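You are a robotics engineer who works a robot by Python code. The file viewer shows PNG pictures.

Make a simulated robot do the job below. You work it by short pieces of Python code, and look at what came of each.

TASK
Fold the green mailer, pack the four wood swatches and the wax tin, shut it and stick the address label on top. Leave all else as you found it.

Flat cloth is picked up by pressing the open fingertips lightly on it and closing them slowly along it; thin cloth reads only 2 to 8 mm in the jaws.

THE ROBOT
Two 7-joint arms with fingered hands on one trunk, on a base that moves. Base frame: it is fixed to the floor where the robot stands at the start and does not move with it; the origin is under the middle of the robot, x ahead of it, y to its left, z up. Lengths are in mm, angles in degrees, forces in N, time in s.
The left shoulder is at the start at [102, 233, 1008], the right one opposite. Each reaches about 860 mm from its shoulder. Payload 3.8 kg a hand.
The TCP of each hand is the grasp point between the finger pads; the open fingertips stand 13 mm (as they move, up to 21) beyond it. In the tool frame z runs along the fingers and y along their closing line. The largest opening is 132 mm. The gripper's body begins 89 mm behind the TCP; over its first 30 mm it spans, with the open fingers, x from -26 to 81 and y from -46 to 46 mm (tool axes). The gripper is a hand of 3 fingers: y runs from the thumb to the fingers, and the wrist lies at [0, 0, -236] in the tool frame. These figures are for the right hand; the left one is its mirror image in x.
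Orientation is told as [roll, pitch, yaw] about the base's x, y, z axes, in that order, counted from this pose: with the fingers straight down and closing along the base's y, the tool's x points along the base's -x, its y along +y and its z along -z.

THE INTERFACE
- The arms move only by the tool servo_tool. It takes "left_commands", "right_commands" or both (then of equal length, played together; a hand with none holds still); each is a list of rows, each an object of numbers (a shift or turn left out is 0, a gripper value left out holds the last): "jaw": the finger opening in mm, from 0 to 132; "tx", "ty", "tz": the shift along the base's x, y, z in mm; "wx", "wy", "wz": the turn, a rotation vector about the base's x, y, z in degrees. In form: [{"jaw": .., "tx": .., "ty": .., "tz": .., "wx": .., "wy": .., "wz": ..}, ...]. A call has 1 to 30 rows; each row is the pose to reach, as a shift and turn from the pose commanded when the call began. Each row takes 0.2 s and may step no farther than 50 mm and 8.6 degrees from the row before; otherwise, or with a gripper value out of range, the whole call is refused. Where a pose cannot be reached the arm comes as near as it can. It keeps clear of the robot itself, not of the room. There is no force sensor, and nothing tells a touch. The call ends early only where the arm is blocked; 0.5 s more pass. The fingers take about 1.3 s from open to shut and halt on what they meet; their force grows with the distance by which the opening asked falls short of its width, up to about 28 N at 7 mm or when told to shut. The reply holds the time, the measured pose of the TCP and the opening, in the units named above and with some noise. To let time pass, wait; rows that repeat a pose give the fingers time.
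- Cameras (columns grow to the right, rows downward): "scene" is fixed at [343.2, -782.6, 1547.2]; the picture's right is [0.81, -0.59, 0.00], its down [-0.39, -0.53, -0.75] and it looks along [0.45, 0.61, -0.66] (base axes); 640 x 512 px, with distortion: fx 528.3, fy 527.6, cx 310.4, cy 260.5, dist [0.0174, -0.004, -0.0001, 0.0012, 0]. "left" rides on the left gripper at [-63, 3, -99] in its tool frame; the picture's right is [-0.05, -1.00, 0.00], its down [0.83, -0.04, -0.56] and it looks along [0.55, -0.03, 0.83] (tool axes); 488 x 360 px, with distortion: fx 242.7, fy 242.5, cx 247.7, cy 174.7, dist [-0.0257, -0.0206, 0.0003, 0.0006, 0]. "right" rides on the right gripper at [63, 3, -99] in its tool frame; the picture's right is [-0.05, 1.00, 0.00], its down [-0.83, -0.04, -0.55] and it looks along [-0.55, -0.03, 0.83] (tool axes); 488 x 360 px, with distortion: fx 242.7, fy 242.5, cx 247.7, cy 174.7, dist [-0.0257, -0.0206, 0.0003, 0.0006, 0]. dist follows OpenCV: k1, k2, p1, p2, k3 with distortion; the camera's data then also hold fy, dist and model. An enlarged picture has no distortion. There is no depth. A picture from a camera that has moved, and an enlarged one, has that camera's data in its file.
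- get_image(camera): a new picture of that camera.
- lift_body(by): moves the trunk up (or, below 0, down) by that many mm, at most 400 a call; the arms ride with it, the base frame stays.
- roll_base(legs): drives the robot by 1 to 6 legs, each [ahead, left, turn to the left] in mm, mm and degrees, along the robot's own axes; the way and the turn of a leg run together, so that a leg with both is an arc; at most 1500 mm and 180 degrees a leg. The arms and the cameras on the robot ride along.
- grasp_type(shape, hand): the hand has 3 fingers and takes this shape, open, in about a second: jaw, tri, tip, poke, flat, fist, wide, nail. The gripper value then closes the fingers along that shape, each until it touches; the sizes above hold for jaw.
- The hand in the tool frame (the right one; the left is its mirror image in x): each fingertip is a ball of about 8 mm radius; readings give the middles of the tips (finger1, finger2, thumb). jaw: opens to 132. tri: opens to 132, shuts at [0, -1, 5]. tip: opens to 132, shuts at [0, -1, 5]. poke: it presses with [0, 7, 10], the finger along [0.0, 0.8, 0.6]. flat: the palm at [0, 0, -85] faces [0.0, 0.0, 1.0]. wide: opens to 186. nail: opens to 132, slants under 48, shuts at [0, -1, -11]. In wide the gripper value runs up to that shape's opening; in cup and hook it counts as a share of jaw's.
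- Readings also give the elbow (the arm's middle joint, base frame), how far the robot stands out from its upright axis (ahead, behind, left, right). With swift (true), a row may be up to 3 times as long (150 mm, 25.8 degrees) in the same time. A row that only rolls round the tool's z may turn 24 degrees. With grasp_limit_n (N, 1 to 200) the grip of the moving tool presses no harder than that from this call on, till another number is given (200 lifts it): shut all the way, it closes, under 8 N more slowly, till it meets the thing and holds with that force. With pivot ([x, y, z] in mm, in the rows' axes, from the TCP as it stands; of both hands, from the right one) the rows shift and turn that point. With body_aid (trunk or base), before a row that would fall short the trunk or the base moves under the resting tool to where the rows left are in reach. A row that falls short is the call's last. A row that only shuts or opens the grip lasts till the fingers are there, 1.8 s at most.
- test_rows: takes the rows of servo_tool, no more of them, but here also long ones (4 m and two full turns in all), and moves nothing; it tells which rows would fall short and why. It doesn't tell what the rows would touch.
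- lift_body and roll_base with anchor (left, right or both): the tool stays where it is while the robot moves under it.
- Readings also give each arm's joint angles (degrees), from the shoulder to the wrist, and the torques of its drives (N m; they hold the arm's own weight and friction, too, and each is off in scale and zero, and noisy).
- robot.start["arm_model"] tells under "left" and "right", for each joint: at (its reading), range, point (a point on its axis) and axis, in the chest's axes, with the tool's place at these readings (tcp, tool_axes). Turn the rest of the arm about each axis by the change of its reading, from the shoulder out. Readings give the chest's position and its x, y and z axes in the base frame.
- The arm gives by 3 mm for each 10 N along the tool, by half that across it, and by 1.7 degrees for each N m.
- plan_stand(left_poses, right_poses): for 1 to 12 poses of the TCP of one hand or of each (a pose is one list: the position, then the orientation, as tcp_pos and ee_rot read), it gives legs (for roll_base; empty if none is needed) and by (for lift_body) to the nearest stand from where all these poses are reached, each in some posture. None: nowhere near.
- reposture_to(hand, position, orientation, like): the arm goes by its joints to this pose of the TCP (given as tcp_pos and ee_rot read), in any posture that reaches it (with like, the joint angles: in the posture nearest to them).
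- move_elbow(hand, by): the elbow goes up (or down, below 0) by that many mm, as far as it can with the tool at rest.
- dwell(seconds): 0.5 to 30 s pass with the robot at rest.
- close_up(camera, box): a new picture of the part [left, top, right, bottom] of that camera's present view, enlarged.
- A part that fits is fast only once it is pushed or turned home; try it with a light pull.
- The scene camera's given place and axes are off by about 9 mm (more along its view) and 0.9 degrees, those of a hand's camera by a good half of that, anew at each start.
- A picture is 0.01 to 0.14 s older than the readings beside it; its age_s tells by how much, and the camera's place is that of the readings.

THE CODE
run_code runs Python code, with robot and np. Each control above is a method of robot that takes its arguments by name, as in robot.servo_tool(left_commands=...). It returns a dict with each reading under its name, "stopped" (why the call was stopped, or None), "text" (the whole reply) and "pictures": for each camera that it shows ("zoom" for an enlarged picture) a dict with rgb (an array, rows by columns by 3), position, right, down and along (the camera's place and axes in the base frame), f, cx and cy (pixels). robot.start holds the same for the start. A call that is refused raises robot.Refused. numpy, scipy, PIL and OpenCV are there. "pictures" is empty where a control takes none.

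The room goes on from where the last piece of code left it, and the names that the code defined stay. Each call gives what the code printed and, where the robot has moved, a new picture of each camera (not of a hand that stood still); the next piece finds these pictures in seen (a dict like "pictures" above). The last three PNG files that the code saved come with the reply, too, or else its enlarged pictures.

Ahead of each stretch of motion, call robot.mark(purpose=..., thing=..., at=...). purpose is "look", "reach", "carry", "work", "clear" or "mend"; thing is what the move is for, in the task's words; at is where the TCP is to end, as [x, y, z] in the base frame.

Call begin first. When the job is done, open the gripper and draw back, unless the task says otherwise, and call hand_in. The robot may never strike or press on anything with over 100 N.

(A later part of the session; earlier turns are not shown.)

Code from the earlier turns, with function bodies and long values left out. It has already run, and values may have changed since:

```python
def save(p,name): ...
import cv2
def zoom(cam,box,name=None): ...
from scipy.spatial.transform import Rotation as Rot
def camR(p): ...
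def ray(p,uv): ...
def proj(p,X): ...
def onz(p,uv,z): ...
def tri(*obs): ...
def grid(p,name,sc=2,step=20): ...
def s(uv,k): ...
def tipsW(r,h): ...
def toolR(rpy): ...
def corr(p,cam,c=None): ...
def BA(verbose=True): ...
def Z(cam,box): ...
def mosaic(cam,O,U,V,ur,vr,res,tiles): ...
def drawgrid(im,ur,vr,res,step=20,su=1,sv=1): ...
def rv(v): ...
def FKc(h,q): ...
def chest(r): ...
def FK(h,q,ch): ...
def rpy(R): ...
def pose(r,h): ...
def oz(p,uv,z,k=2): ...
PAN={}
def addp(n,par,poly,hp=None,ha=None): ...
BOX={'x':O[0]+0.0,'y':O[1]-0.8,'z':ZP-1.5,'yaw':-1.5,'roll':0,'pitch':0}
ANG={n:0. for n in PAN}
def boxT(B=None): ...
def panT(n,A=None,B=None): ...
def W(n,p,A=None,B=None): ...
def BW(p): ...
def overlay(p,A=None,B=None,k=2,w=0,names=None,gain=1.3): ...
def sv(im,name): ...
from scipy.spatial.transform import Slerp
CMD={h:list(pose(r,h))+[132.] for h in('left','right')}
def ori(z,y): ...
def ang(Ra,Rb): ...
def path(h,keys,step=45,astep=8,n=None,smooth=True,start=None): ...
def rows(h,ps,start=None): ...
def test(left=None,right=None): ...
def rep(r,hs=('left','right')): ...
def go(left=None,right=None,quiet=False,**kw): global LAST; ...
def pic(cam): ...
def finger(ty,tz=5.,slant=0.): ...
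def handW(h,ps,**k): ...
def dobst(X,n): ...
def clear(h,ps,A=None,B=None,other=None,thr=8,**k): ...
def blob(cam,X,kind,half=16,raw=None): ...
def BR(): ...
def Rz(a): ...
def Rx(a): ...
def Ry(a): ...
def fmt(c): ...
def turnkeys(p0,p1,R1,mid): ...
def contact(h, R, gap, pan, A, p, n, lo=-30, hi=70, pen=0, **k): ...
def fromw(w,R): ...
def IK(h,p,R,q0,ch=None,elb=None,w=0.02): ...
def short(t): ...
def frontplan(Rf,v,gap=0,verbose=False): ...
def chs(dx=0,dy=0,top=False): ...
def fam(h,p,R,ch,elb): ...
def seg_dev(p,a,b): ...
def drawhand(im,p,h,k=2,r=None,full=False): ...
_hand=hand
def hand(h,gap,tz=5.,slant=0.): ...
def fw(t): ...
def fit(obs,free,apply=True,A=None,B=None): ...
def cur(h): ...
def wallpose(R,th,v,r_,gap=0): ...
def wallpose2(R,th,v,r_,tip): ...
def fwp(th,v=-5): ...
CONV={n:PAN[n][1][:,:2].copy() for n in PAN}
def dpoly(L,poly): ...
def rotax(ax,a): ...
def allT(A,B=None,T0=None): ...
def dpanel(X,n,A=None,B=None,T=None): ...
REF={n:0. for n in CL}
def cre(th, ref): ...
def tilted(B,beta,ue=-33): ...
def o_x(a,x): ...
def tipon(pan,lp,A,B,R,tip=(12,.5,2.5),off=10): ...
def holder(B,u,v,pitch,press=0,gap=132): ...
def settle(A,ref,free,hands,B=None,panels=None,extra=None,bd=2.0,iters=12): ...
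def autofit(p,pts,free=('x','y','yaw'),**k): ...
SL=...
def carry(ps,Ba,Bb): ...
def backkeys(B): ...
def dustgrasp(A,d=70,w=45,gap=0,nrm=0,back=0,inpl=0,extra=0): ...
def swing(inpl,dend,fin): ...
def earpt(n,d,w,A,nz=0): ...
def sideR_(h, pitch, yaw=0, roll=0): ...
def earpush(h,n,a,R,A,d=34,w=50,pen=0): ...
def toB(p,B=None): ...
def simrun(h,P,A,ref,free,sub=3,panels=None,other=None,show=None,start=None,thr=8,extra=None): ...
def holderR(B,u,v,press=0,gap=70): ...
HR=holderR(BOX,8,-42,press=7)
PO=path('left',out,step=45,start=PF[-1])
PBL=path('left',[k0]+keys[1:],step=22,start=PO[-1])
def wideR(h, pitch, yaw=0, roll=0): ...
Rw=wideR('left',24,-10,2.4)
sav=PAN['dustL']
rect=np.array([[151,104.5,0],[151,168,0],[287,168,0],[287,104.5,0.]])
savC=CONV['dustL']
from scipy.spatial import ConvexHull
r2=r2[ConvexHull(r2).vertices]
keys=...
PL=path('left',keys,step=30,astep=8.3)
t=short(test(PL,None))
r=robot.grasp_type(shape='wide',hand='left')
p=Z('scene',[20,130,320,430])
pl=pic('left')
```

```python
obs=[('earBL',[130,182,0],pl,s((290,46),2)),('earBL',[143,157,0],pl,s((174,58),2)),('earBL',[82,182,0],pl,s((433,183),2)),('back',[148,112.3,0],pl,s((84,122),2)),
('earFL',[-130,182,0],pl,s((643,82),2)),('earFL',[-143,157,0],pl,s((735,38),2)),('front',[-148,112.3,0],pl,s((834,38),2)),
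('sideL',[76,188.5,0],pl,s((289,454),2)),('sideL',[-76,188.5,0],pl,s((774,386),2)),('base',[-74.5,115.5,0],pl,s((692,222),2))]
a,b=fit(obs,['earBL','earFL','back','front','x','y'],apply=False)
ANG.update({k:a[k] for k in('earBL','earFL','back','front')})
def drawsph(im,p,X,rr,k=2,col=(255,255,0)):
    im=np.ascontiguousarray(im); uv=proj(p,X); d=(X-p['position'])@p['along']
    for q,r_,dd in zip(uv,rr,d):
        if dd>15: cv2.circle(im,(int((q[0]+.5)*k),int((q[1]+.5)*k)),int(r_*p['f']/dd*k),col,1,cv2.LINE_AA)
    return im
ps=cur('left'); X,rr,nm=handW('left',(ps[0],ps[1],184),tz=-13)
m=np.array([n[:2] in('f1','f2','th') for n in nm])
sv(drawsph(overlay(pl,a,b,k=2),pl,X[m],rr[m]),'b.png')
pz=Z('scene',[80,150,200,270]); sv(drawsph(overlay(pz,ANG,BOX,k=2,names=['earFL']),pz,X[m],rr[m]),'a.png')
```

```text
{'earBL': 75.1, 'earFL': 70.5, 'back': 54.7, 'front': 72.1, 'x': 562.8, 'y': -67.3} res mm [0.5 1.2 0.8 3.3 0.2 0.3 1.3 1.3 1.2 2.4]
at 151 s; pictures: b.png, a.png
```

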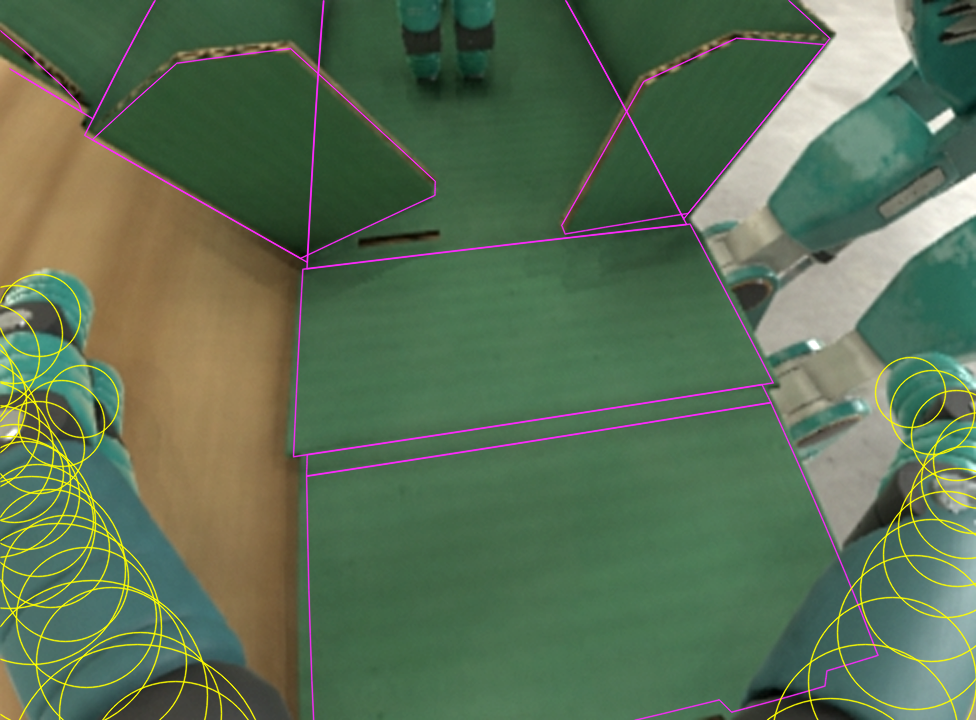

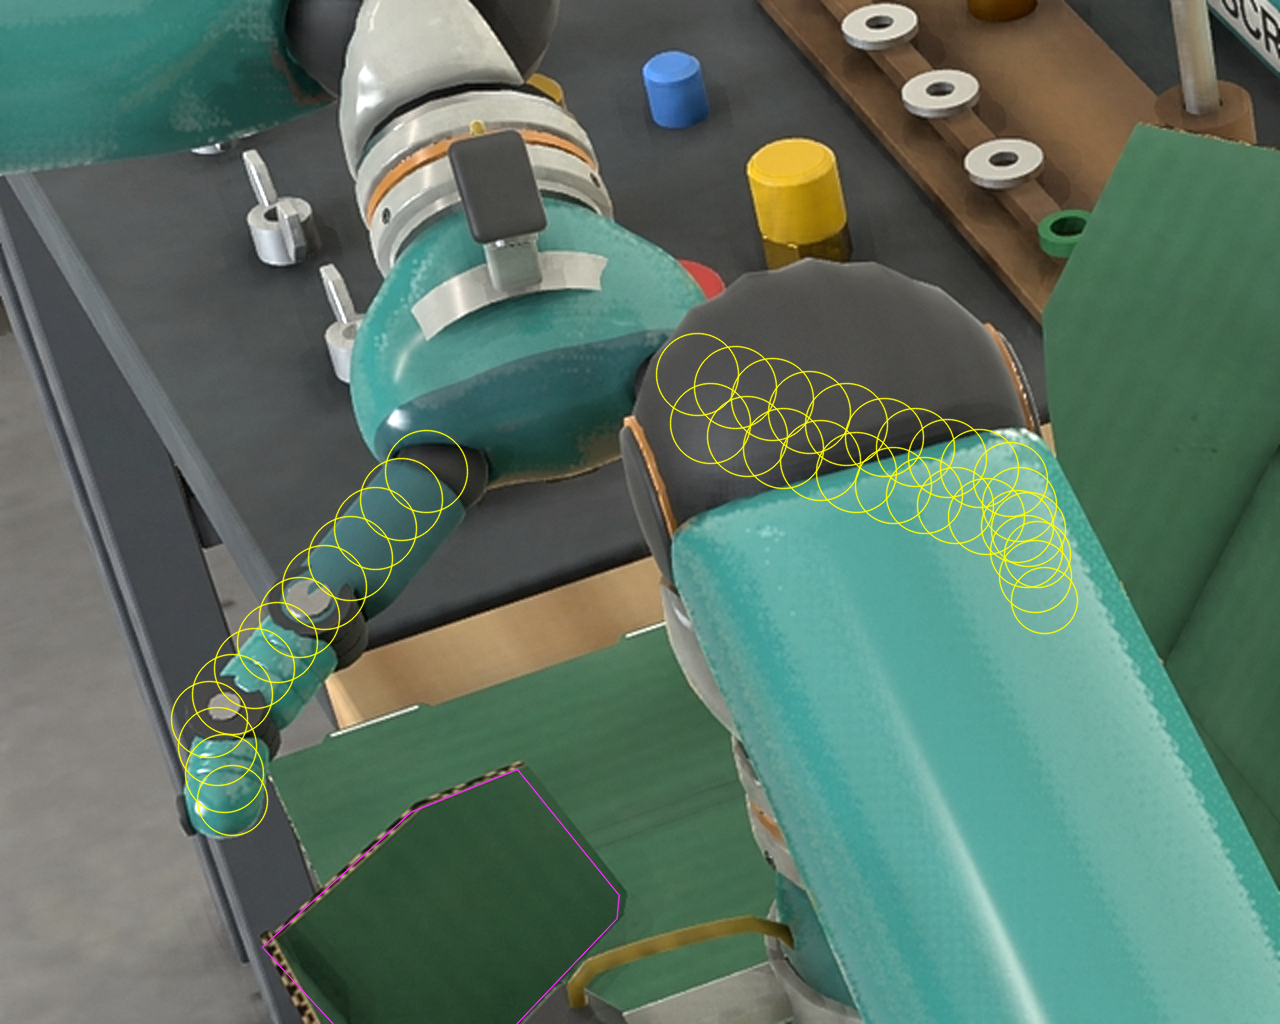

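```python
_hand_prev=hand
def tzw(gap): return 5. if gap<=132 else float(np.interp(gap,[132,152,164,174,184],[5,0,-4,-8.3,-13]))
def hand(h,gap,tz=None,slant=0.):
    if tz is None: tz=tzw(gap)
    if gap<1 and tz==5.: return _hand(h,-15,2.5,slant)
    return _hand(h,gap,tz,slant if gap<=132 else -(gap-132)/52*8)
from scipy.optimize import brentq, fsolve
def sdist(h,ps,pan,A,sel):
    # signed distance of the chosen finger from the wall's outer face (only the part over the wall)
    X,rr,nm=handW(h,ps); m=np.array([n[:2] in sel for n in nm]); X=X[m]; rr=rr[m]
    R,t=panT(pan,A); L=(X-t)@R; ov=np.maximum(np.abs(L[:,1])-112.3,0); ok=ov<rr
    return np.min((-L[ok,2]-1.5)-np.sqrt(rr[ok]**2-ov[ok]**2)+0.7)
def wgrip(h,bk,fr,v=99,z=17.5,pitch=24,roll=2.4):
    sg=1 if h=='left' else -1
    R=wideR(h,pitch,0,roll); A=dict(ANG,back=bk,front=fr)
    def ps(x): return (BW([x[0],sg*v,z])-R[:,2]*tzw(x[1]),R,float(x[1]))
    x=fsolve(lambda x:[sdist(h,ps(x),'back',A,('f1','f2')),sdist(h,ps(x),'front',A,('th',))],[5,165],epsfcn=1e-4)
    return ps(x)
for bk,fr in((55,72),(58,73),(68,77),(76,81),(83,85),(88,88)):
    g=wgrip('left',bk,fr); X,rr,nm=handW('left',g)
    print(bk,fr,np.round(toB(g[0]),1),round(g[2],1),{n:np.round(toB(x)).tolist() for x,n in zip(X,nm) if 'tip' in n},fmt(clear('left',g,dict(ANG,back=bk,front=fr),other=HR,thr=6)))
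```

```text
55 72 [16.7 87.1 12.2] 205.7 {'f1tip': [127.0, 94.0, 33.0], 'f2tip': [128.0, 104.0, 11.0], 'thtip': [-94.0, 99.0, 13.0]} front/th.2:-1 back/f1.4:-0 earFL/th.3:0 earBL/f1.4:-1 table/f2tip:4
58 73 [14.9 87.1 12.2] 200.8 {'f1tip': [122.0, 94.0, 33.0], 'f2tip': [123.0, 104.0, 11.0], 'thtip': [-94.0, 99.0, 13.0]} front/th.2:-1 back/f1.4:-0 earFL/th.3:0 earBL/f1.4:-1 table/f2tip:4
68 77 [ 9.8 87.1 12.2] 186.5 {'f1tip': [110.0, 94.0, 33.0], 'f2tip': [111.0, 104.0, 11.0], 'thtip': [-92.0, 99.0, 13.0]} front/th.2:-1 back/f1.4:-0 earFL/th.2:0 earBL/f1.4:-1 table/f2tip:4
76 81 [ 6.2 90.9 13.9] 175.3 {'f1tip': [101.0, 94.0, 32.0], 'f2tip': [102.0, 104.0, 11.0], 'thtip': [-90.0, 99.0, 13.0]} front/th.2:-1 back/f1.4:-0 earFL/th.2:0 earBL/f1.4:-1 table/f2tip:4
83 85 [ 3.6 94.3 15.4] 166.6 {'f1tip': [94.0, 94.0, 32.0], 'f2tip': [95.0, 104.0, 10.0], 'thtip': [-88.0, 99.0, 14.0]} front/th.2:-1 back/f1.4:-0 earFL/th.2:0 earBL/f1.4:-1 table/f2tip:3
88 88 [ 1.8 96.5 16.4] 160.3 {'f1tip': [89.0, 94.0, 32.0], 'f2tip': [90.0, 104.0, 10.0], 'thtip': [-86.0, 99.0, 14.0]} front/th.2:-1 back/f1.4:-0 earFL/th.2:0 earBL/f1.4:-1 table/f2tip:3
at 151 s; pictures: none, as the robot has not moved
```

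```python
def wgrip(h,bk,fr,v=105,z=16.5,pitch=22,roll=2.2,yaw=2):
    sg=1 if h=='left' else -1
    R=wideR(h,pitch,yaw,roll); A=dict(ANG,back=bk,front=fr)
    def ps(x): return (BW([x[0],sg*v,z])-R[:,2]*tzw(x[1]),R,float(x[1]))
    x=fsolve(lambda x:[sdist(h,ps(x),'back',A,('f1','f2')),sdist(h,ps(x),'front',A,('th',))],[5,165],epsfcn=1e-4)
    return ps(x)
for v in (103,106):
  for bk,fr in((55,72),(63,75),(68,77),(76,81),(83,85),(88,88)):
    g=wgrip('left',bk,fr,v=v); X,rr,nm=handW('left',g)
    print(v,bk,fr,np.round(toB(g[0]),1),round(g[2],1),{n:np.round(toB(x)).tolist() for x,n in zip(X,nm) if 'tip' in n},fmt(clear('left',g,dict(ANG,back=bk,front=fr),other=HR,thr=12)))
```

```text
103 55 72 [11.9 91.  11.6] 192.9 {'f1tip': [115.0, 102.0, 32.0], 'f2tip': [116.0, 111.0, 9.0], 'thtip': [-93.0, 99.0, 12.0]} front/th.2:-1 back/f1.2:-1 earFL/th.2:0 earBL/f1.2:-0 sideL/backbox:12 stripL/backbox:10 innerL/backbox:9 table/f2tip:2
103 63 75 [ 8.5 91.5 11.8] 182.8 {'f1tip': [107.0, 102.0, 31.0], 'f2tip': [107.0, 111.0, 9.0], 'thtip': [-91.0, 100.0, 13.0]} base/thtip:12 front/th.2:-1 back/f1.2:-1 earFL/th.2:0 earBL/f1.2:-0 stripL/backbox:10 innerL/backbox:9 table/f2tip:2
103 68 77 [ 6.6 93.9 12.8] 177.3 {'f1tip': [102.0, 102.0, 31.0], 'f2tip': [103.0, 111.0, 9.0], 'thtip': [-90.0, 100.0, 13.0]} base/thtip:11 front/th.2:-1 back/f1.2:-1 earFL/th.2:0 earBL/f1.2:-0 stripL/backbox:11 innerL/backbox:10 table/f2tip:2
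103 76 81 [ 4.1 97.3 14.2] 168.9 {'f1tip': [96.0, 102.0, 31.0], 'f2tip': [96.0, 111.0, 9.0], 'thtip': [-89.0, 100.0, 13.0]} base/thtip:10 front/th.2:-1 back/f1.2:-1 earFL/th.2:0 earBL/f1.2:-0 sideL/f2.5:11 innerL/backbox:12 table/f2tip:2
103 83 85 [ 2.2 99.9 15.2] 162.0 {'f1tip': [91.0, 102.0, 31.0], 'f2tip': [91.0, 111.0, 9.0], 'thtip': [-87.0, 100.0, 13.0]} base/thtip:8 front/th.2:-1 back/f1.2:-1 earFL/th.2:0 earBL/f1.2:-0 sideL/f2.1:8 table/f2tip:2
103 88 88 [  1.  101.4  15.8] 157.3 {'f1tip': [87.0, 102.0, 31.0], 'f2tip': [88.0, 111.0, 9.0], 'thtip': [-86.0, 100.0, 13.0]} base/f2.1:7 front/th.2:-1 back/f1.2:-1 earFL/th.2:0 earBL/f1.2:-0 sideL/f2.1:5 table/f2tip:2
106 55 72 [11.2 94.  11.6] 189.1 {'f1tip': [113.0, 105.0, 32.0], 'f2tip': [113.0, 114.0, 9.0], 'thtip': [-92.0, 102.0, 13.0]} front/th.2:-1 back/f1.1:-1 earFL/th.2:-0 earBL/f1.2:-1 sideL/th.1:12 stripL/backbox:10 innerL/backbox:9 table/f2tip:2
106 63 75 [ 7.9 95.9 12.4] 179.6 {'f1tip': [105.0, 105.0, 31.0], 'f2tip': [105.0, 114.0, 9.0], 'thtip': [-90.0, 103.0, 13.0]} base/thtip:11 front/th.2:-1 back/f1.1:-1 earFL/th.2:-0 earBL/f1.2:-0 sideL/th.1:11 stripL/backbox:12 innerL/backbox:10 table/f2tip:2
106 68 77 [ 6.2 98.2 13.3] 174.3 {'f1tip': [101.0, 105.0, 31.0], 'f2tip': [101.0, 114.0, 9.0], 'thtip': [-89.0, 103.0, 13.0]} base/thtip:10 front/th.1:-1 back/f1.1:-1 earFL/th.2:-0 earBL/f1.2:-0 sideL/th.1:10 innerL/backbox:11 table/f2tip:2
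106 76 81 [  3.8 101.1  14.5] 167.0 {'f1tip': [95.0, 105.0, 31.0], 'f2tip': [95.0, 114.0, 9.0], 'thtip': [-88.0, 103.0, 13.0]} base/thtip:9 front/th.1:-1 back/f1.1:-1 earFL/th.2:0 earBL/f1.2:0 sideL/th.1:10 table/f2tip:2
106 83 85 [  2.  103.2  15.4] 161.0 {'f1tip': [90.0, 105.0, 31.0], 'f2tip': [91.0, 114.0, 9.0], 'thtip': [-86.0, 103.0, 13.0]} base/thtip:8 front/th.1:-1 back/f1.1:-1 earFL/th.2:0 earBL/f1.2:0 sideL/f2.1:7 table/f2tip:2
106 88 88 [  0.9 104.5  15.9] 156.9 {'f1tip': [87.0, 105.0, 31.0], 'f2tip': [87.0, 114.0, 9.0], 'thtip': [-86.0, 103.0, 13.0]} base/f2tip:6 front/th.1:-1 back/f1.1:-1 earFL/th.2:1 earBL/f1.1:1 sideL/f2.1:5 table/f2tip:2
at 151 s; pictures: none, as the robot has not moved
```

```python
G68=wgrip('left',69,77,v=103,z=18)
def wfing(h,F,yaw,gap=184,pitch=22,roll=2.2):
    R=wideR(h,pitch,yaw,roll); return (BW(F)-R@np.array([0,gap/2+8,tzw(gap)]),R,gap)
keys=[wfing('left',[123,135,28],-9),wfing('left',[121,108,24],-8),wfing('left',[106,106.5,22.5],-5),wfing('left',[104,106.5,22],2),G68]
keys=[(k[0],k[1],186 if k[2]==184 else k[2]) for k in keys]
PL=path('left',keys[:2],step=25)+path('left',keys[2:3],step=12,start=keys[1])+path('left',keys[3:4],step=12,astep=3.6,start=keys[2])+[G68]
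REF.update(back=59,front=72,earBL=75,earFL=70.5,dustL=48)
A1,ref1=simrun('left',[(a,b,min(c,184)) for a,b,c in PL],ANG,REF,['back','front','earBL','earFL'],other=HR,start=(CMD['left'][0],CMD['left'][1],184),thr=6)
print(short(test(PL,None)))
```

```text
0 [ 20. 158.  24.] 184 {'back': 59, 'front': 72, 'earBL': 75, 'earFL': 70} 
1 [ 23. 134.  18.] 184 {'back': 59, 'front': 72, 'earBL': 75, 'earFL': 70} 
2 [ 21. 110.  15.] 184 {'back': 59, 'front': 72, 'earBL': 75, 'earFL': 70} table/f2tip:6
3 [ 13. 107.  15.] 184 {'back': 59, 'front': 72, 'earBL': 75, 'earFL': 70} back/f1.2:1 earBL/f1.2:2 table/f2tip:5
4 [  6. 103.  14.] 184 {'back': 65, 'front': 72, 'earBL': 75, 'earFL': 70} back/f1.2:-0 earBL/f1.2:0 table/f2tip:4
5 [ 5. 97. 14.] 184 {'back': 66, 'front': 72, 'earBL': 75, 'earFL': 70} front/th.1:3 back/f1.2:-0 earFL/th.1:4 earBL/f1.2:0 table/f2tip:4
6 [ 5. 91. 13.] 184 {'back': 68, 'front': 72, 'earBL': 75, 'earFL': 70} front/th.2:2 back/f1.2:-0 earFL/th.2:3 earBL/f1.2:0 table/f2tip:4
7 [ 6. 94. 14.] 177 {'back': 69, 'front': 78, 'earBL': 75, 'earFL': 70} front/th.2:-0 back/f1.2:-0 earFL/th.2:0 earBL/f1.2:0 table/f2tip:4
every row is in reach
at 151 s; pictures: scene
```

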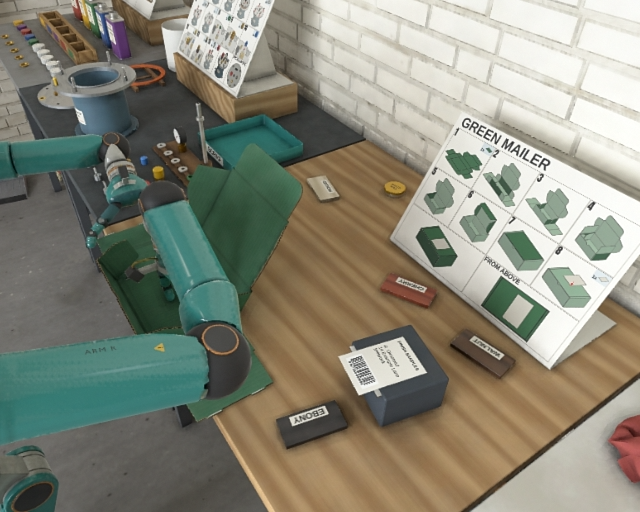

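```python
keys=[wfing('left',[123,135,28],-9),wfing('left',[121,108,24],-8),wfing('left',[103,106.5,22.5],-5),wfing('left',[101.5,106.5,22],2),G68]
keys=[(k[0],k[1],186 if k[2]==184 else k[2]) for k in keys]
PL=path('left',keys[:2],step=25)+path('left',keys[2:3],step=12,start=keys[1])+path('left',keys[3:4],step=12,astep=3.6,start=keys[2])+[G68]
robot.mark(purpose='work',thing='hold the front and back walls of the green mailer upright',at=[float(x) for x in G68[0]])
r=go(PL,None)
Ax=dict(ANG,back=69,front=77)
p=Z('scene',[20,130,320,430]); sv(overlay(p,Ax,BOX,k=2),'a.png')
pl=pic('left'); sv(overlay(pl,Ax,BOX,k=2),'b.png')
print({k:np.round(toB(v),1) for k,v in zip(('f1','f2','th'),tipsW(r,'left'))})
```

```text
NOTE ["left joints allow a turn about the tool's z of: [190.0, -190.0]"]
left tcp [575.6  27.5 814.7] err [ 2.  -0.4 -0.5] aerr [ 0.1 -0.2  0.1] gap 182.5 tips [[-12.1, 100.7, -9.9], [12.3, 98.9, -9.4], [-0.1, -98.5, -12.6]] 
    q [43.8, 58.2, -27.6, 98.3, 123.4, -58.4, 10.5] tau [10.74, 7.53, 6.79, 3.45, 0.86, 0.13, -0.09] elbow [316.9, 391.6, 922.9]
t 153.5 stopped None chest [144.2, -89.0, 1101.1]
{'f1': array([108.1, 101.8,  32.9]), 'f2': array([106.9, 110.4,  10. ]), 'th': array([-90.6, 101.6,  14.5])}
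at 154 s; pictures: scene, right, left, a.png, b.png
```

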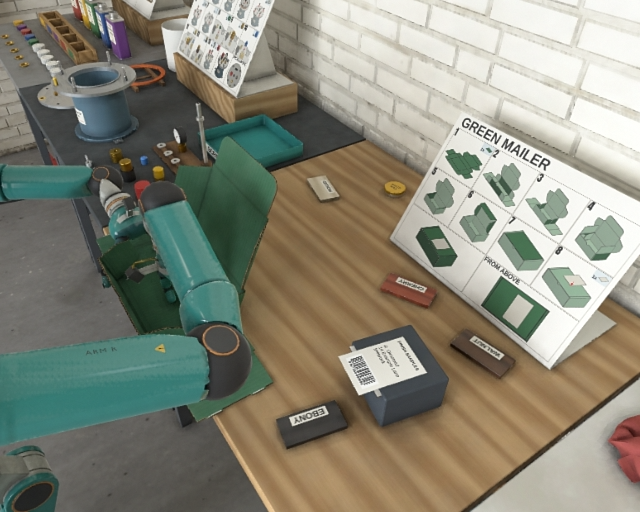

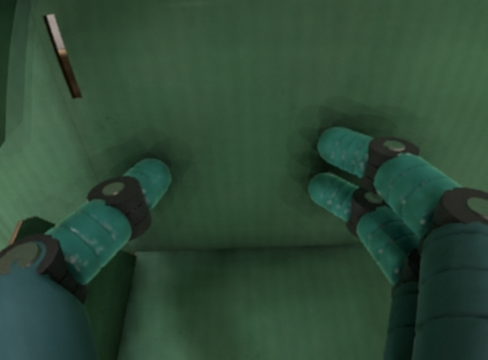

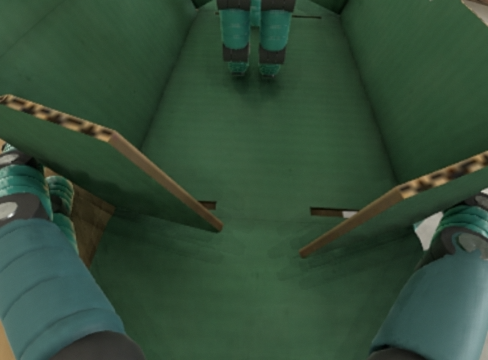

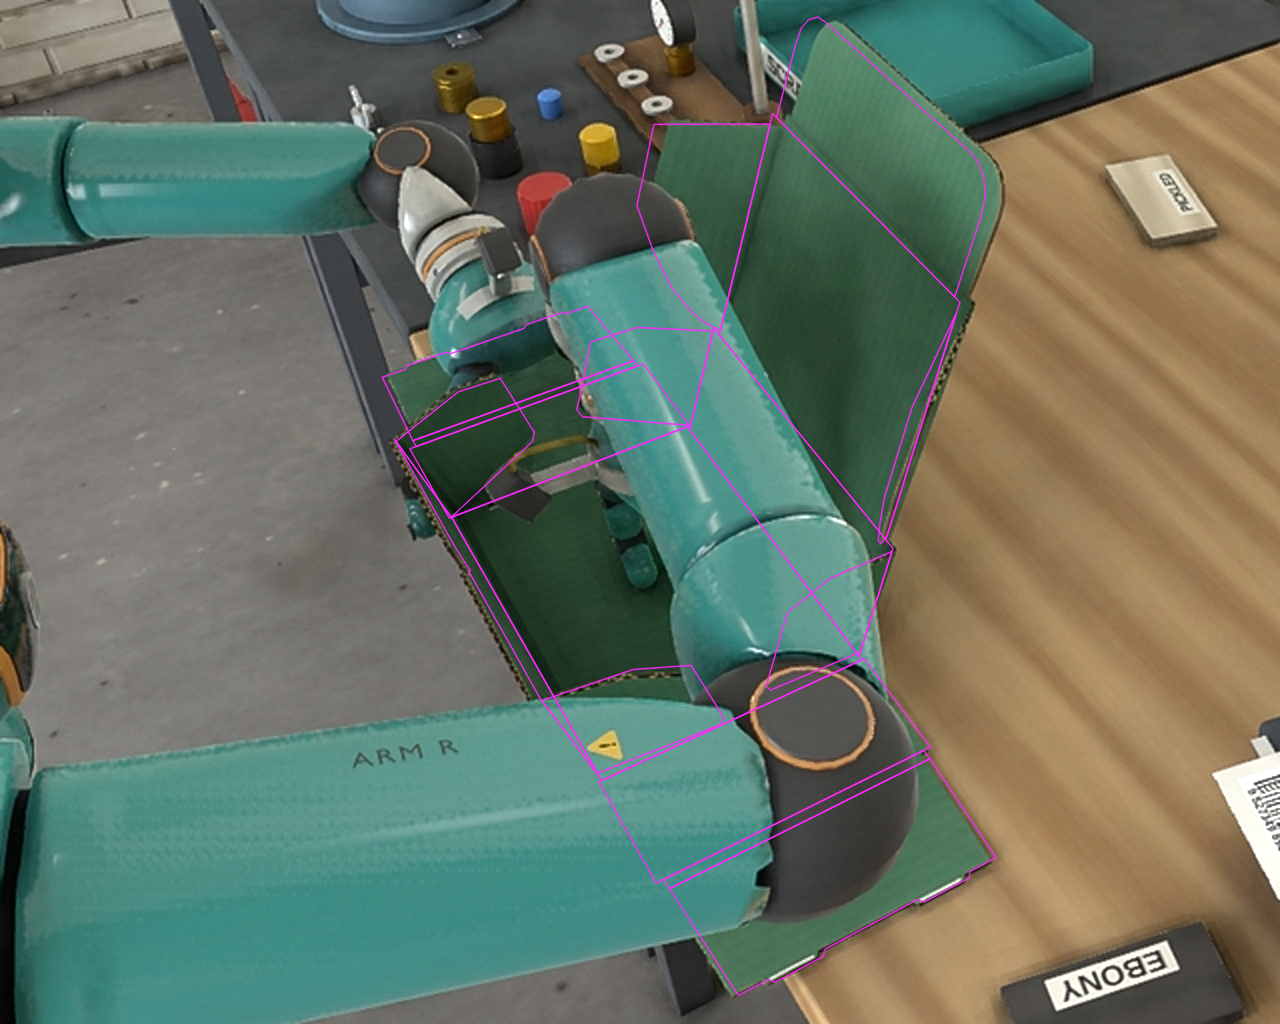

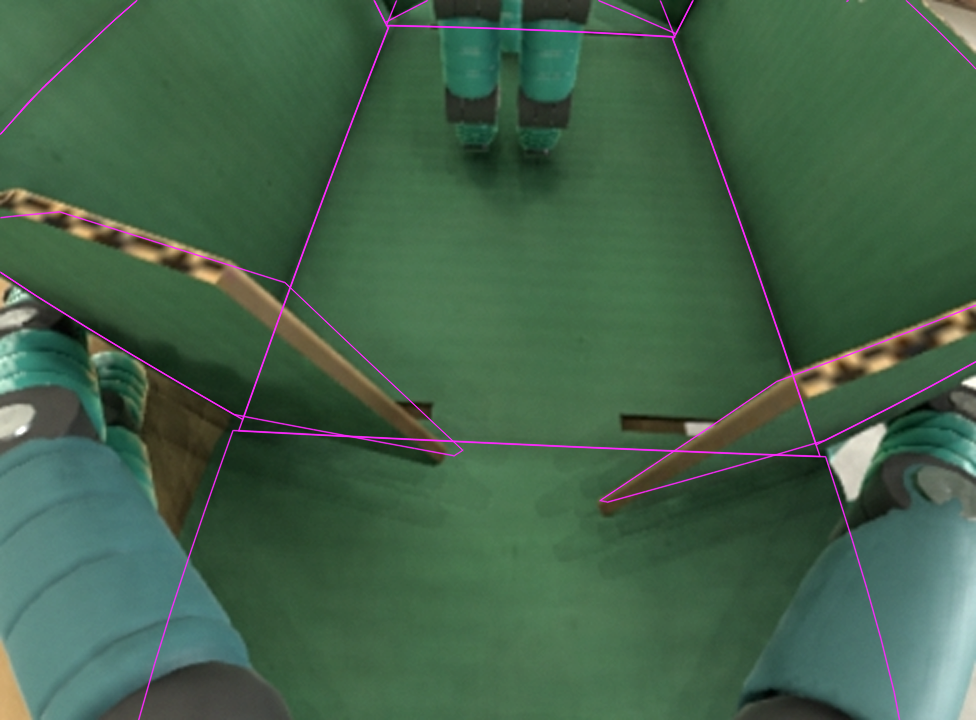

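```python
r_=robot.get_image(camera='scene'); print([k for k in r_.keys()]); print(r_['text'][:600])
obs=[('lid',[293.5,-104.5,0],p,s((973,301),2)),('lid',[293.5,104.5,0],p,s((782,118),2)),('earBL',[130,182,0],pl,s((228,272),2)),('earBL',[82,182,0],pl,s((438,456),2)),
('earFL',[-130,182,0],pl,s((803,386),2)),('earFL',[-82,182,0],pl,s((606,509),2)),('front',[[-148,-112.3,0],[-148,112.3,0]],p,s((529,696),2))]
a,b=fit(obs,['earBL','earFL','back','front','lid'])
```

```text
['stopped', 'text', 'taken', 'pictures']
taken
{'earBL': 73.4, 'earFL': 69.3, 'back': 65.6, 'front': 75.3, 'lid': 2.3} res mm [0.9 2.4 1.  1.6 0.7 0.8 1.8]
at 154 s; pictures: none, as the robot has not moved
```

```python
def flapA(h,a,phi,A=None,split=.5):
    S='L' if h=='left' else 'R'
    return dict(A or ANG,**{'side'+S:a,'strip'+S:phi*split,'inner'+S:phi*(1-split)})
def fpt(h,A,u,s_,off=9.5):
    S='L' if h=='left' else 'R'; sg=1 if h=='left' else -1
    return W('inner'+S,[u,sg*(195+s_),-off],A)
def pushflap(h,a,phi,u,s_,pitch,yaw,gap=0,A=None):
    A=flapA(h,a,phi,A); S='L' if h=='left' else 'R'; R=sideR_(h,pitch,yaw)
    tip=np.array([0,gap/2+8,5.]) if gap>=1 else np.array([0,0,3.])
    n=-panT('inner'+S,A)[0][:,2]
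    p,nm=contact(h,R,gap,'inner'+S,A,fpt(h,A,u,s_,0)-R@tip,n)
    return (p,R,float(gap)),nm
sched=[(0,0,-54,58,5,60),(10,8,-54,57,5,58),(20,16,-53,56,5,52),(35,21,-52,55,5,44),(52,26,-50,54,7,32)]
K=[]
for x in sched:
    ps,nm=pushflap('right',*x); K.append(ps); print(x,np.round(toB(ps[0]),1),nm,fmt(clear('right',ps,flapA('right',x[0],x[1]),thr=10)))
k0=(K[0][0]+[0,0,-4],K[0][1],0.)
keys=[(HR[0]+[0,0,25],HR[1],60),(BW([-2,-80,80]),sideR_('right',78,0),10),(BW([-10,-140,104]),sideR_('right',56,0),0),(BW([-35,-235,68]),sideR_('right',26,12),0),(BW([-92,-282,14]),sideR_('right',10,42),0),(k0[0]-k0[1][:,2]*34+[0,0,-3],k0[1],0),k0]
PR=path('right',keys,step=40)
for q in PR: print(np.round(toB(q[0])),round(q[2]),fmt(clear('right',q,other=G68,thr=12)))
PU=path('right',K[1:],step=20,start=k0)
print(len(PR),len(PU),short(test(None,PR+PU)))
```

```text
(0, 0, -54, 58, 5, 60) [ -56.6 -254.5  -11.7] f1.1 innerR/f1.1:-0 table/f2tip:-1
(10, 8, -54, 57, 5, 58) [ -56.5 -253.7   19.3] f1.1 innerR/f1.1:-0
(20, 16, -53, 56, 5, 52) [ -55.4 -246.1   48.7] f1tip innerR/f1tip:-0
(35, 21, -52, 55, 5, 44) [ -54.1 -226.4   83.1] f1tip innerR/f1tip:-0
(52, 26, -50, 54, 7, 32) [ -51.6 -192.1  113.4] f1tip innerR/f1tip:-0
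[  7. -44.  43.] 51 
[  2. -65.  69.] 26 
[ -3. -87.  84.] 9 
[  -6. -108.   96.] 5 
[  -8. -130.  103.] 2 
[ -12. -153.  103.] 0 
[ -17. -179.   96.] 0 
[ -23. -205.   85.] 0 
[ -31. -227.   74.] 0 
[ -41. -242.   63.] 0 
[ -57. -258.   51.] 0 
[ -74. -271.   37.] 0 
[ -88. -280.   24.] 0 
[ -92. -282.   11.] 0 
[ -91. -279.   -5.] 0 
[ -87. -273.  -16.] 0 
[ -57. -254.  -16.] 0 innerR/f2.4:3 table/f2tip:-1
17 8 every row is in reach
at 154 s; pictures: scene
```

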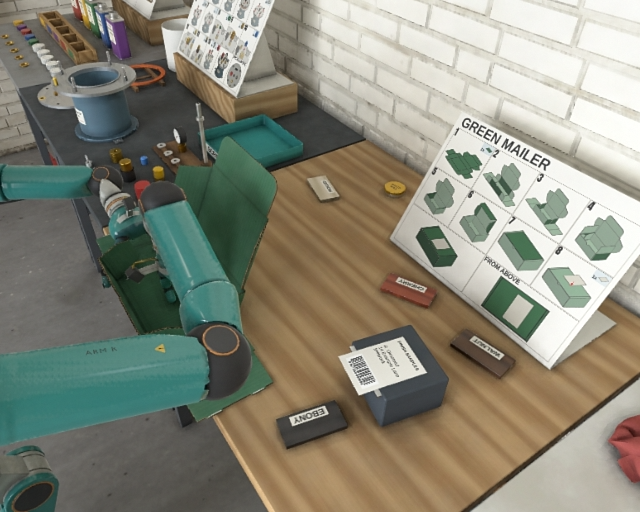

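```python
sched=[(0,0,-57.5,56,5,70),(10,8,-56,56,5,65),(20,16,-54,55,5,58),(35,21,-52,54,5,46),(52,26,-50,53,7,32)]
K=[]
for x in sched:
    ps,nm=pushflap('right',*x); K.append(ps); print(x,np.round(toB(ps[0]),1),nm,fmt(clear('right',ps,flapA('right',x[0],x[1]),thr=10)))
k0=(K[0][0]+[0,0,-4],K[0][1],0.)
keys=[(HR[0]+[0,0,25],HR[1],60),(BW([-2,-80,80]),sideR_('right',78,0),10),(BW([-10,-140,104]),sideR_('right',56,0),0),(BW([-35,-232,68]),sideR_('right',26,14),0),(BW([-92,-268,18]),sideR_('right',10,48),0),(k0[0]-k0[1][:,2]*32+[0,0,-3],k0[1],0)]
PR=path('right',keys,step=40)
for q in PR: 
    c=clear('right',q,other=G68,thr=12)
    if c: print(np.round(toB(q[0])),round(q[2]),fmt(c))
t=short(test(None,PR+[k0]+path('right',K[1:],step=20,start=k0))); print(len(PR),t); assert t.startswith('every')
robot.mark(purpose='reach',thing='right side flap of the green mailer',at=[float(x) for x in k0[0]])
r=go(None,PR); rep(r,['left'])
p=Z('scene',[40,170,340,470]); sv(overlay(p,ANG,BOX,k=2),'a.png')
pl=pic('left'); sv(overlay(pl,ANG,BOX,k=2),'b.png')
pr=pic('right'); sv(overlay(pr,ANG,BOX,k=2),'c.png')
```

```text
(0, 0, -57.5, 56, 5, 70) [ -60.3 -252.   -12.2] f2.2 innerR/f2.2:-0 table/f2tip:5
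(10, 8, -56, 56, 5, 65) [ -58.7 -252.5   18.5] f1.1 innerR/f1.1:-0
(20, 16, -54, 55, 5, 58) [ -56.5 -245.3   47.7] f1tip innerR/f1tip:-0
(35, 21, -52, 54, 5, 46) [ -54.1 -226.2   82. ] f1tip innerR/f1tip:-0
(52, 26, -50, 53, 7, 32) [ -51.6 -191.9  112.4] f1tip innerR/f1tip:-0
[ -92. -268.    7.] 0 innerR/f2tip:10
[ -91. -266.   -5.] 0 innerR/f2tip:9
18 every row is in reach
NOTE ["right joints allow a turn about the tool's z of: [320.0, -80.0]"]
right tcp [ 457.8 -324.   784.6] err [-0.4 -0.8  0.1] aerr [0.3 0.1 0.2] gap 0.1 tips [[12.4, 1.0, 2.7], [-11.7, 1.5, 3.3], [-0.6, 0.2, 1.2]] 
    q [-24.1, 9.9, 1.4, 131.7, 103.3, -17.5, -92.7] tau [-4.07, 2.05, 0.81, 6.2, 0.22, 0.01, 0.0] elbow [-61.8, -383.7, 864.6]
t 158.7 stopped None chest [143.7, -89.5, 1100.5]
left tcp [576.5  26.6 815.5] err [ 2.9 -1.3  0.3] aerr [ 0.2 -0.1  0. ] gap 171.0 tips [[-11.1, 95.1, -8.6], [12.0, 94.8, -8.1], [0.9, -94.6, -9.8]] 
    q [43.9, 58.1, -27.7, 98.1, 123.4, -58.5, 10.4] tau [10.44, 7.26, 7.01, 3.07, 0.78, 0.14, -0.01] elbow [314.2, 392.6, 924.6]
t 158.7 stopped None chest [143.7, -89.5, 1100.5]
at 159 s; pictures: scene, right, left, a.png, b.png, c.png
```

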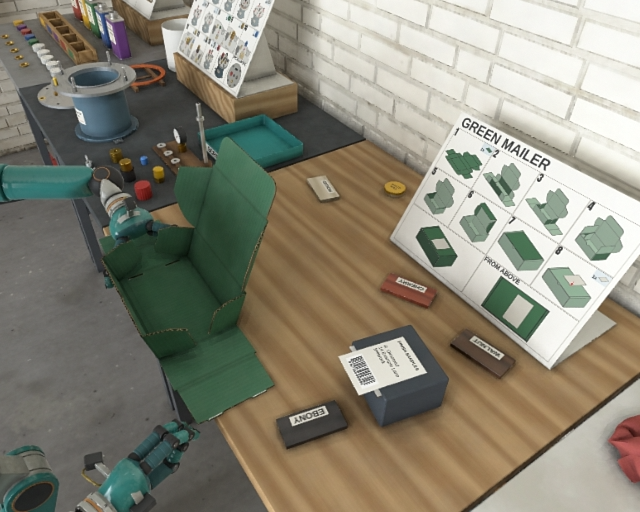

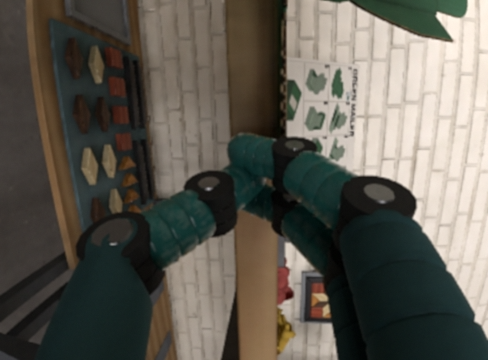

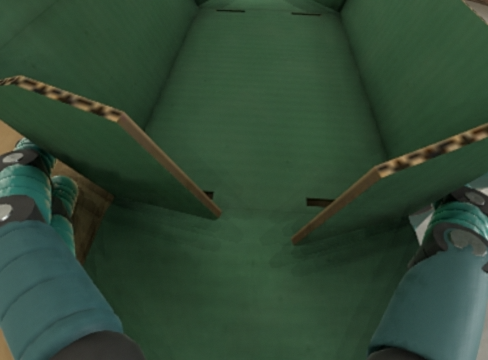

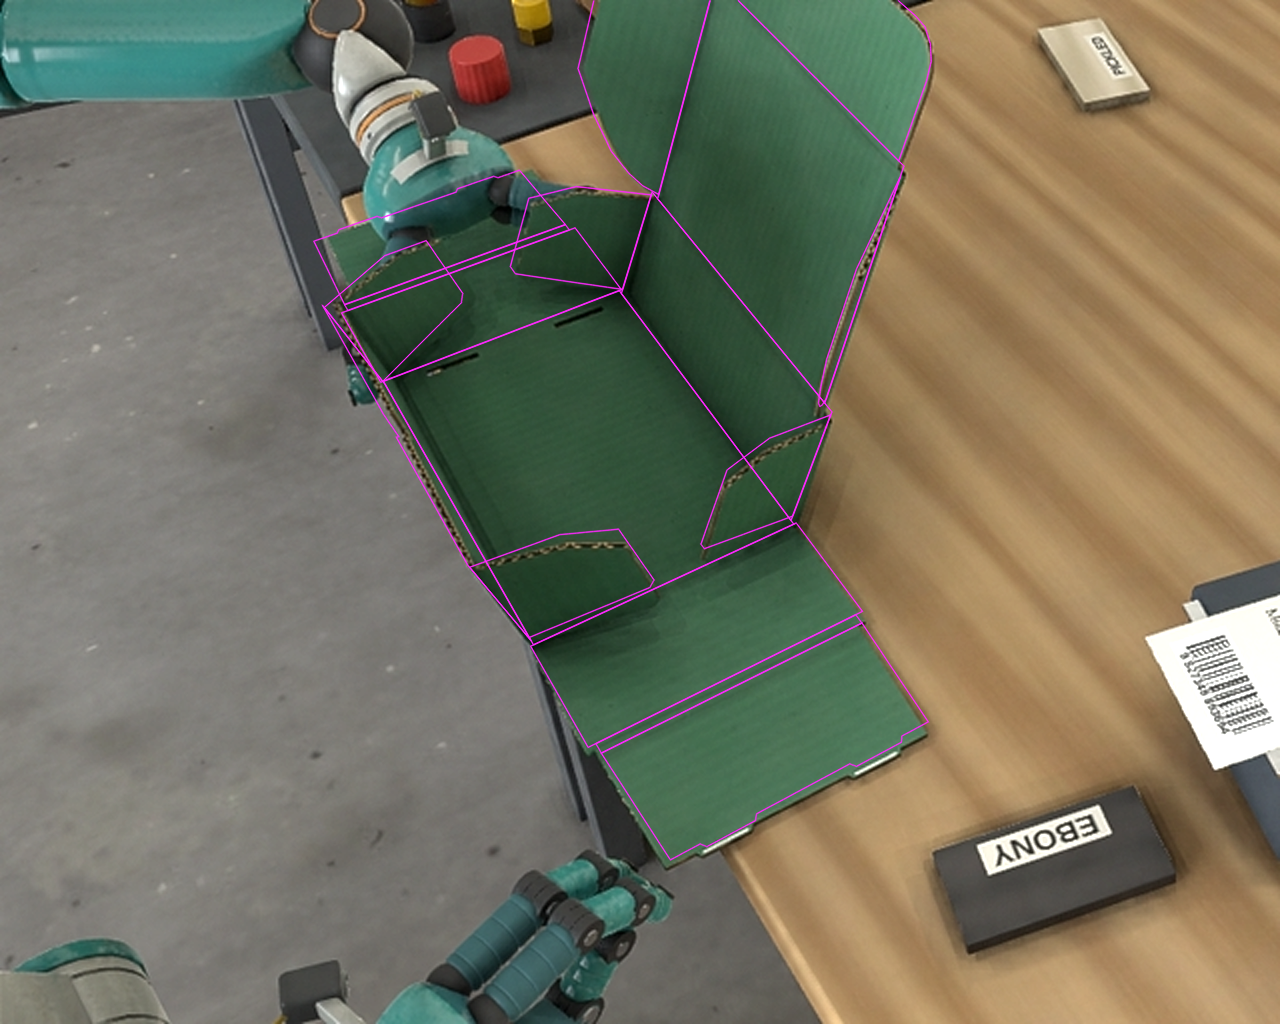

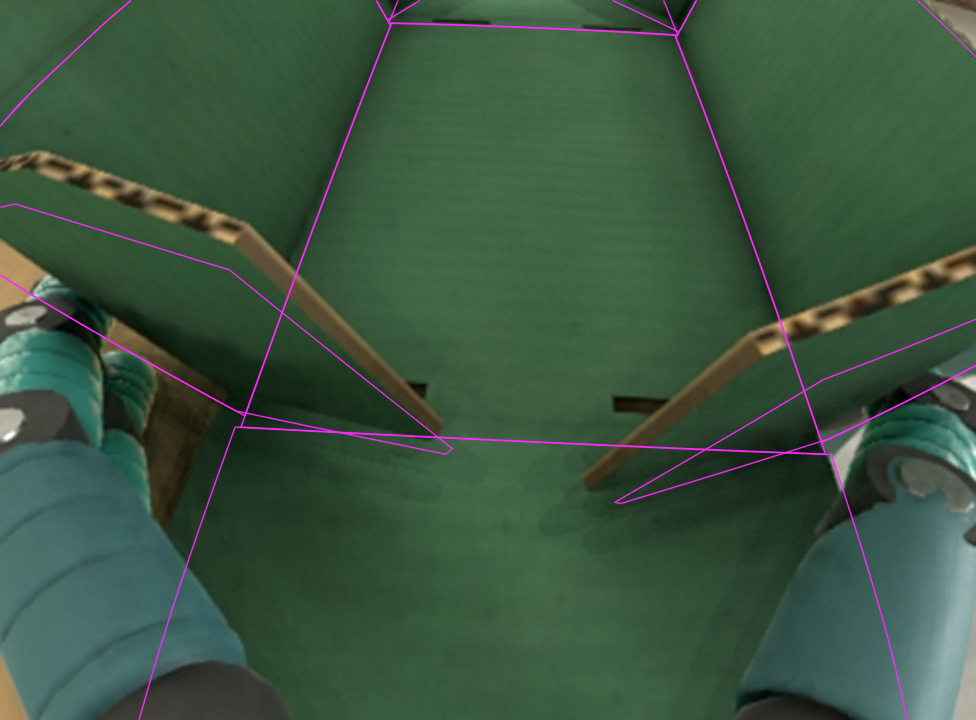

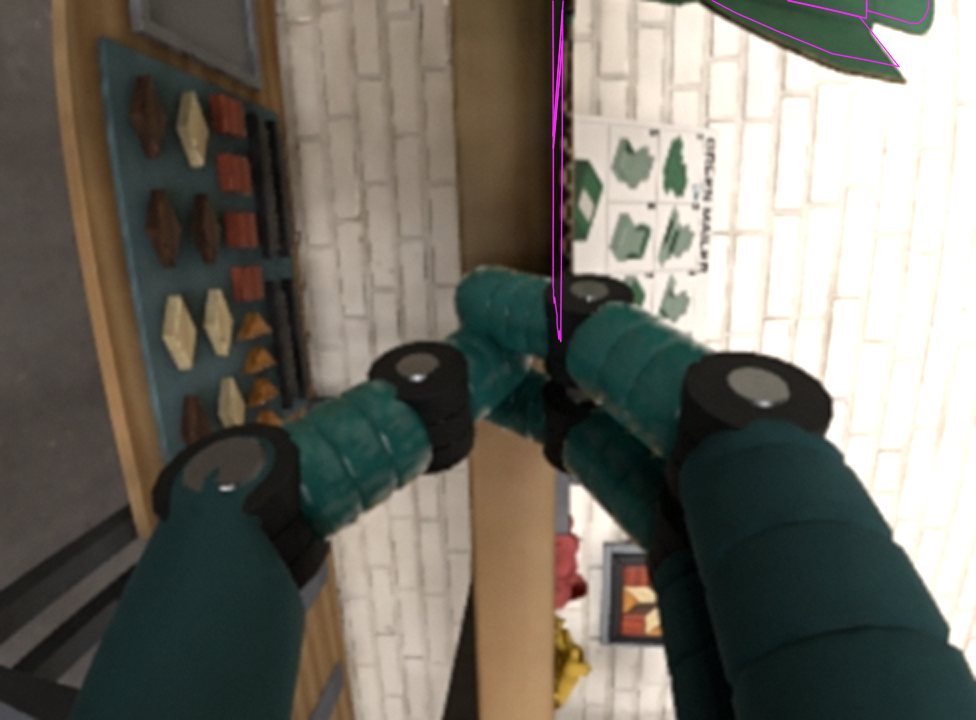

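```python
print(SL)
obs=[('innerR',[69,-266.3,0],p,s((927,733),2)),('innerR',[-69,-266.3,0],p,s((667,866),2)),('sideR',[-76,-188.5,0],p,s((587,753),2)),('sideR',[76,-188.5,0],p,s((863,620),2)),
('lid',[293.5,-104.5,0],p,s((905,174),2)),('earBL',[130,182,0],pl,s((240,232),2)),('earBL',[143,157,0],pl,s((42,160),2)),('earBL',[82,182,0],pl,s((440,424),2)),
('earFL',[-130,182,0],pl,s((757,343),2)),('earFL',[-82,182,0],pl,s((587,483),2)),('earFR',[-130,-182,0],p,s((623,546),2)),('earBR',[130,-182,0],p,s((728,483),2)),
('front',[-148,-112.3,0],p,s((474,567),2)),('back',[148,-112.3,0],p,s((828,420),2)),('base',[-74.5,115.5,0],p,s((384,385),2))]
a,b=fit(obs,['x','y','yaw','earBL','earFL','earFR','earBR','back','front','lid'])
print({k:np.round(toB(v),1) for k,v in zip(('f1','f2','th'),tipsW(r,'left'))})
sv(overlay(p,ANG,BOX,k=2),'a.png'); sv(overlay(pl,ANG,BOX,k=2),'b.png')
```

```text
{'Rn': ('base', (-39.5, -108.8, 1.5)), 'Rf': ('base', (39.5, -108.8, 1.5)), 'Ln': ('base', (-39.5, 108.8, 1.5)), 'Lf': ('base', (39.5, 108.8, 1.5)), 'bRn': ('innerR', (-39.5, -267.8, 2)), 'bRf': ('innerR', (39.5, -267.8, 2)), 'bLn': ('innerL', (-39.5, 267.8, 2)), 'bLf': ('innerL', (39.5, 267.8, 2))}
{'x': 562.8, 'y': -69.9, 'yaw': -4.0, 'earBL': 74.0, 'earFL': 69.8, 'earFR': 69.6, 'earBR': 72.9, 'back': 67.1, 'front': 77.1, 'lid': 0.9} res mm [0.2 1.3 0.7 0.2 0.3 0.8 1.3 1.  0.7 1.  1.1 0.2 1.1 2.2 3.4]
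{'f1': array([101.2, 105.8,  31.9]), 'f2': array([101.3, 114. ,  10.4]), 'th': array([-88. , 101.8,  13.7])}
at 159 s; pictures: a.png, b.png
```

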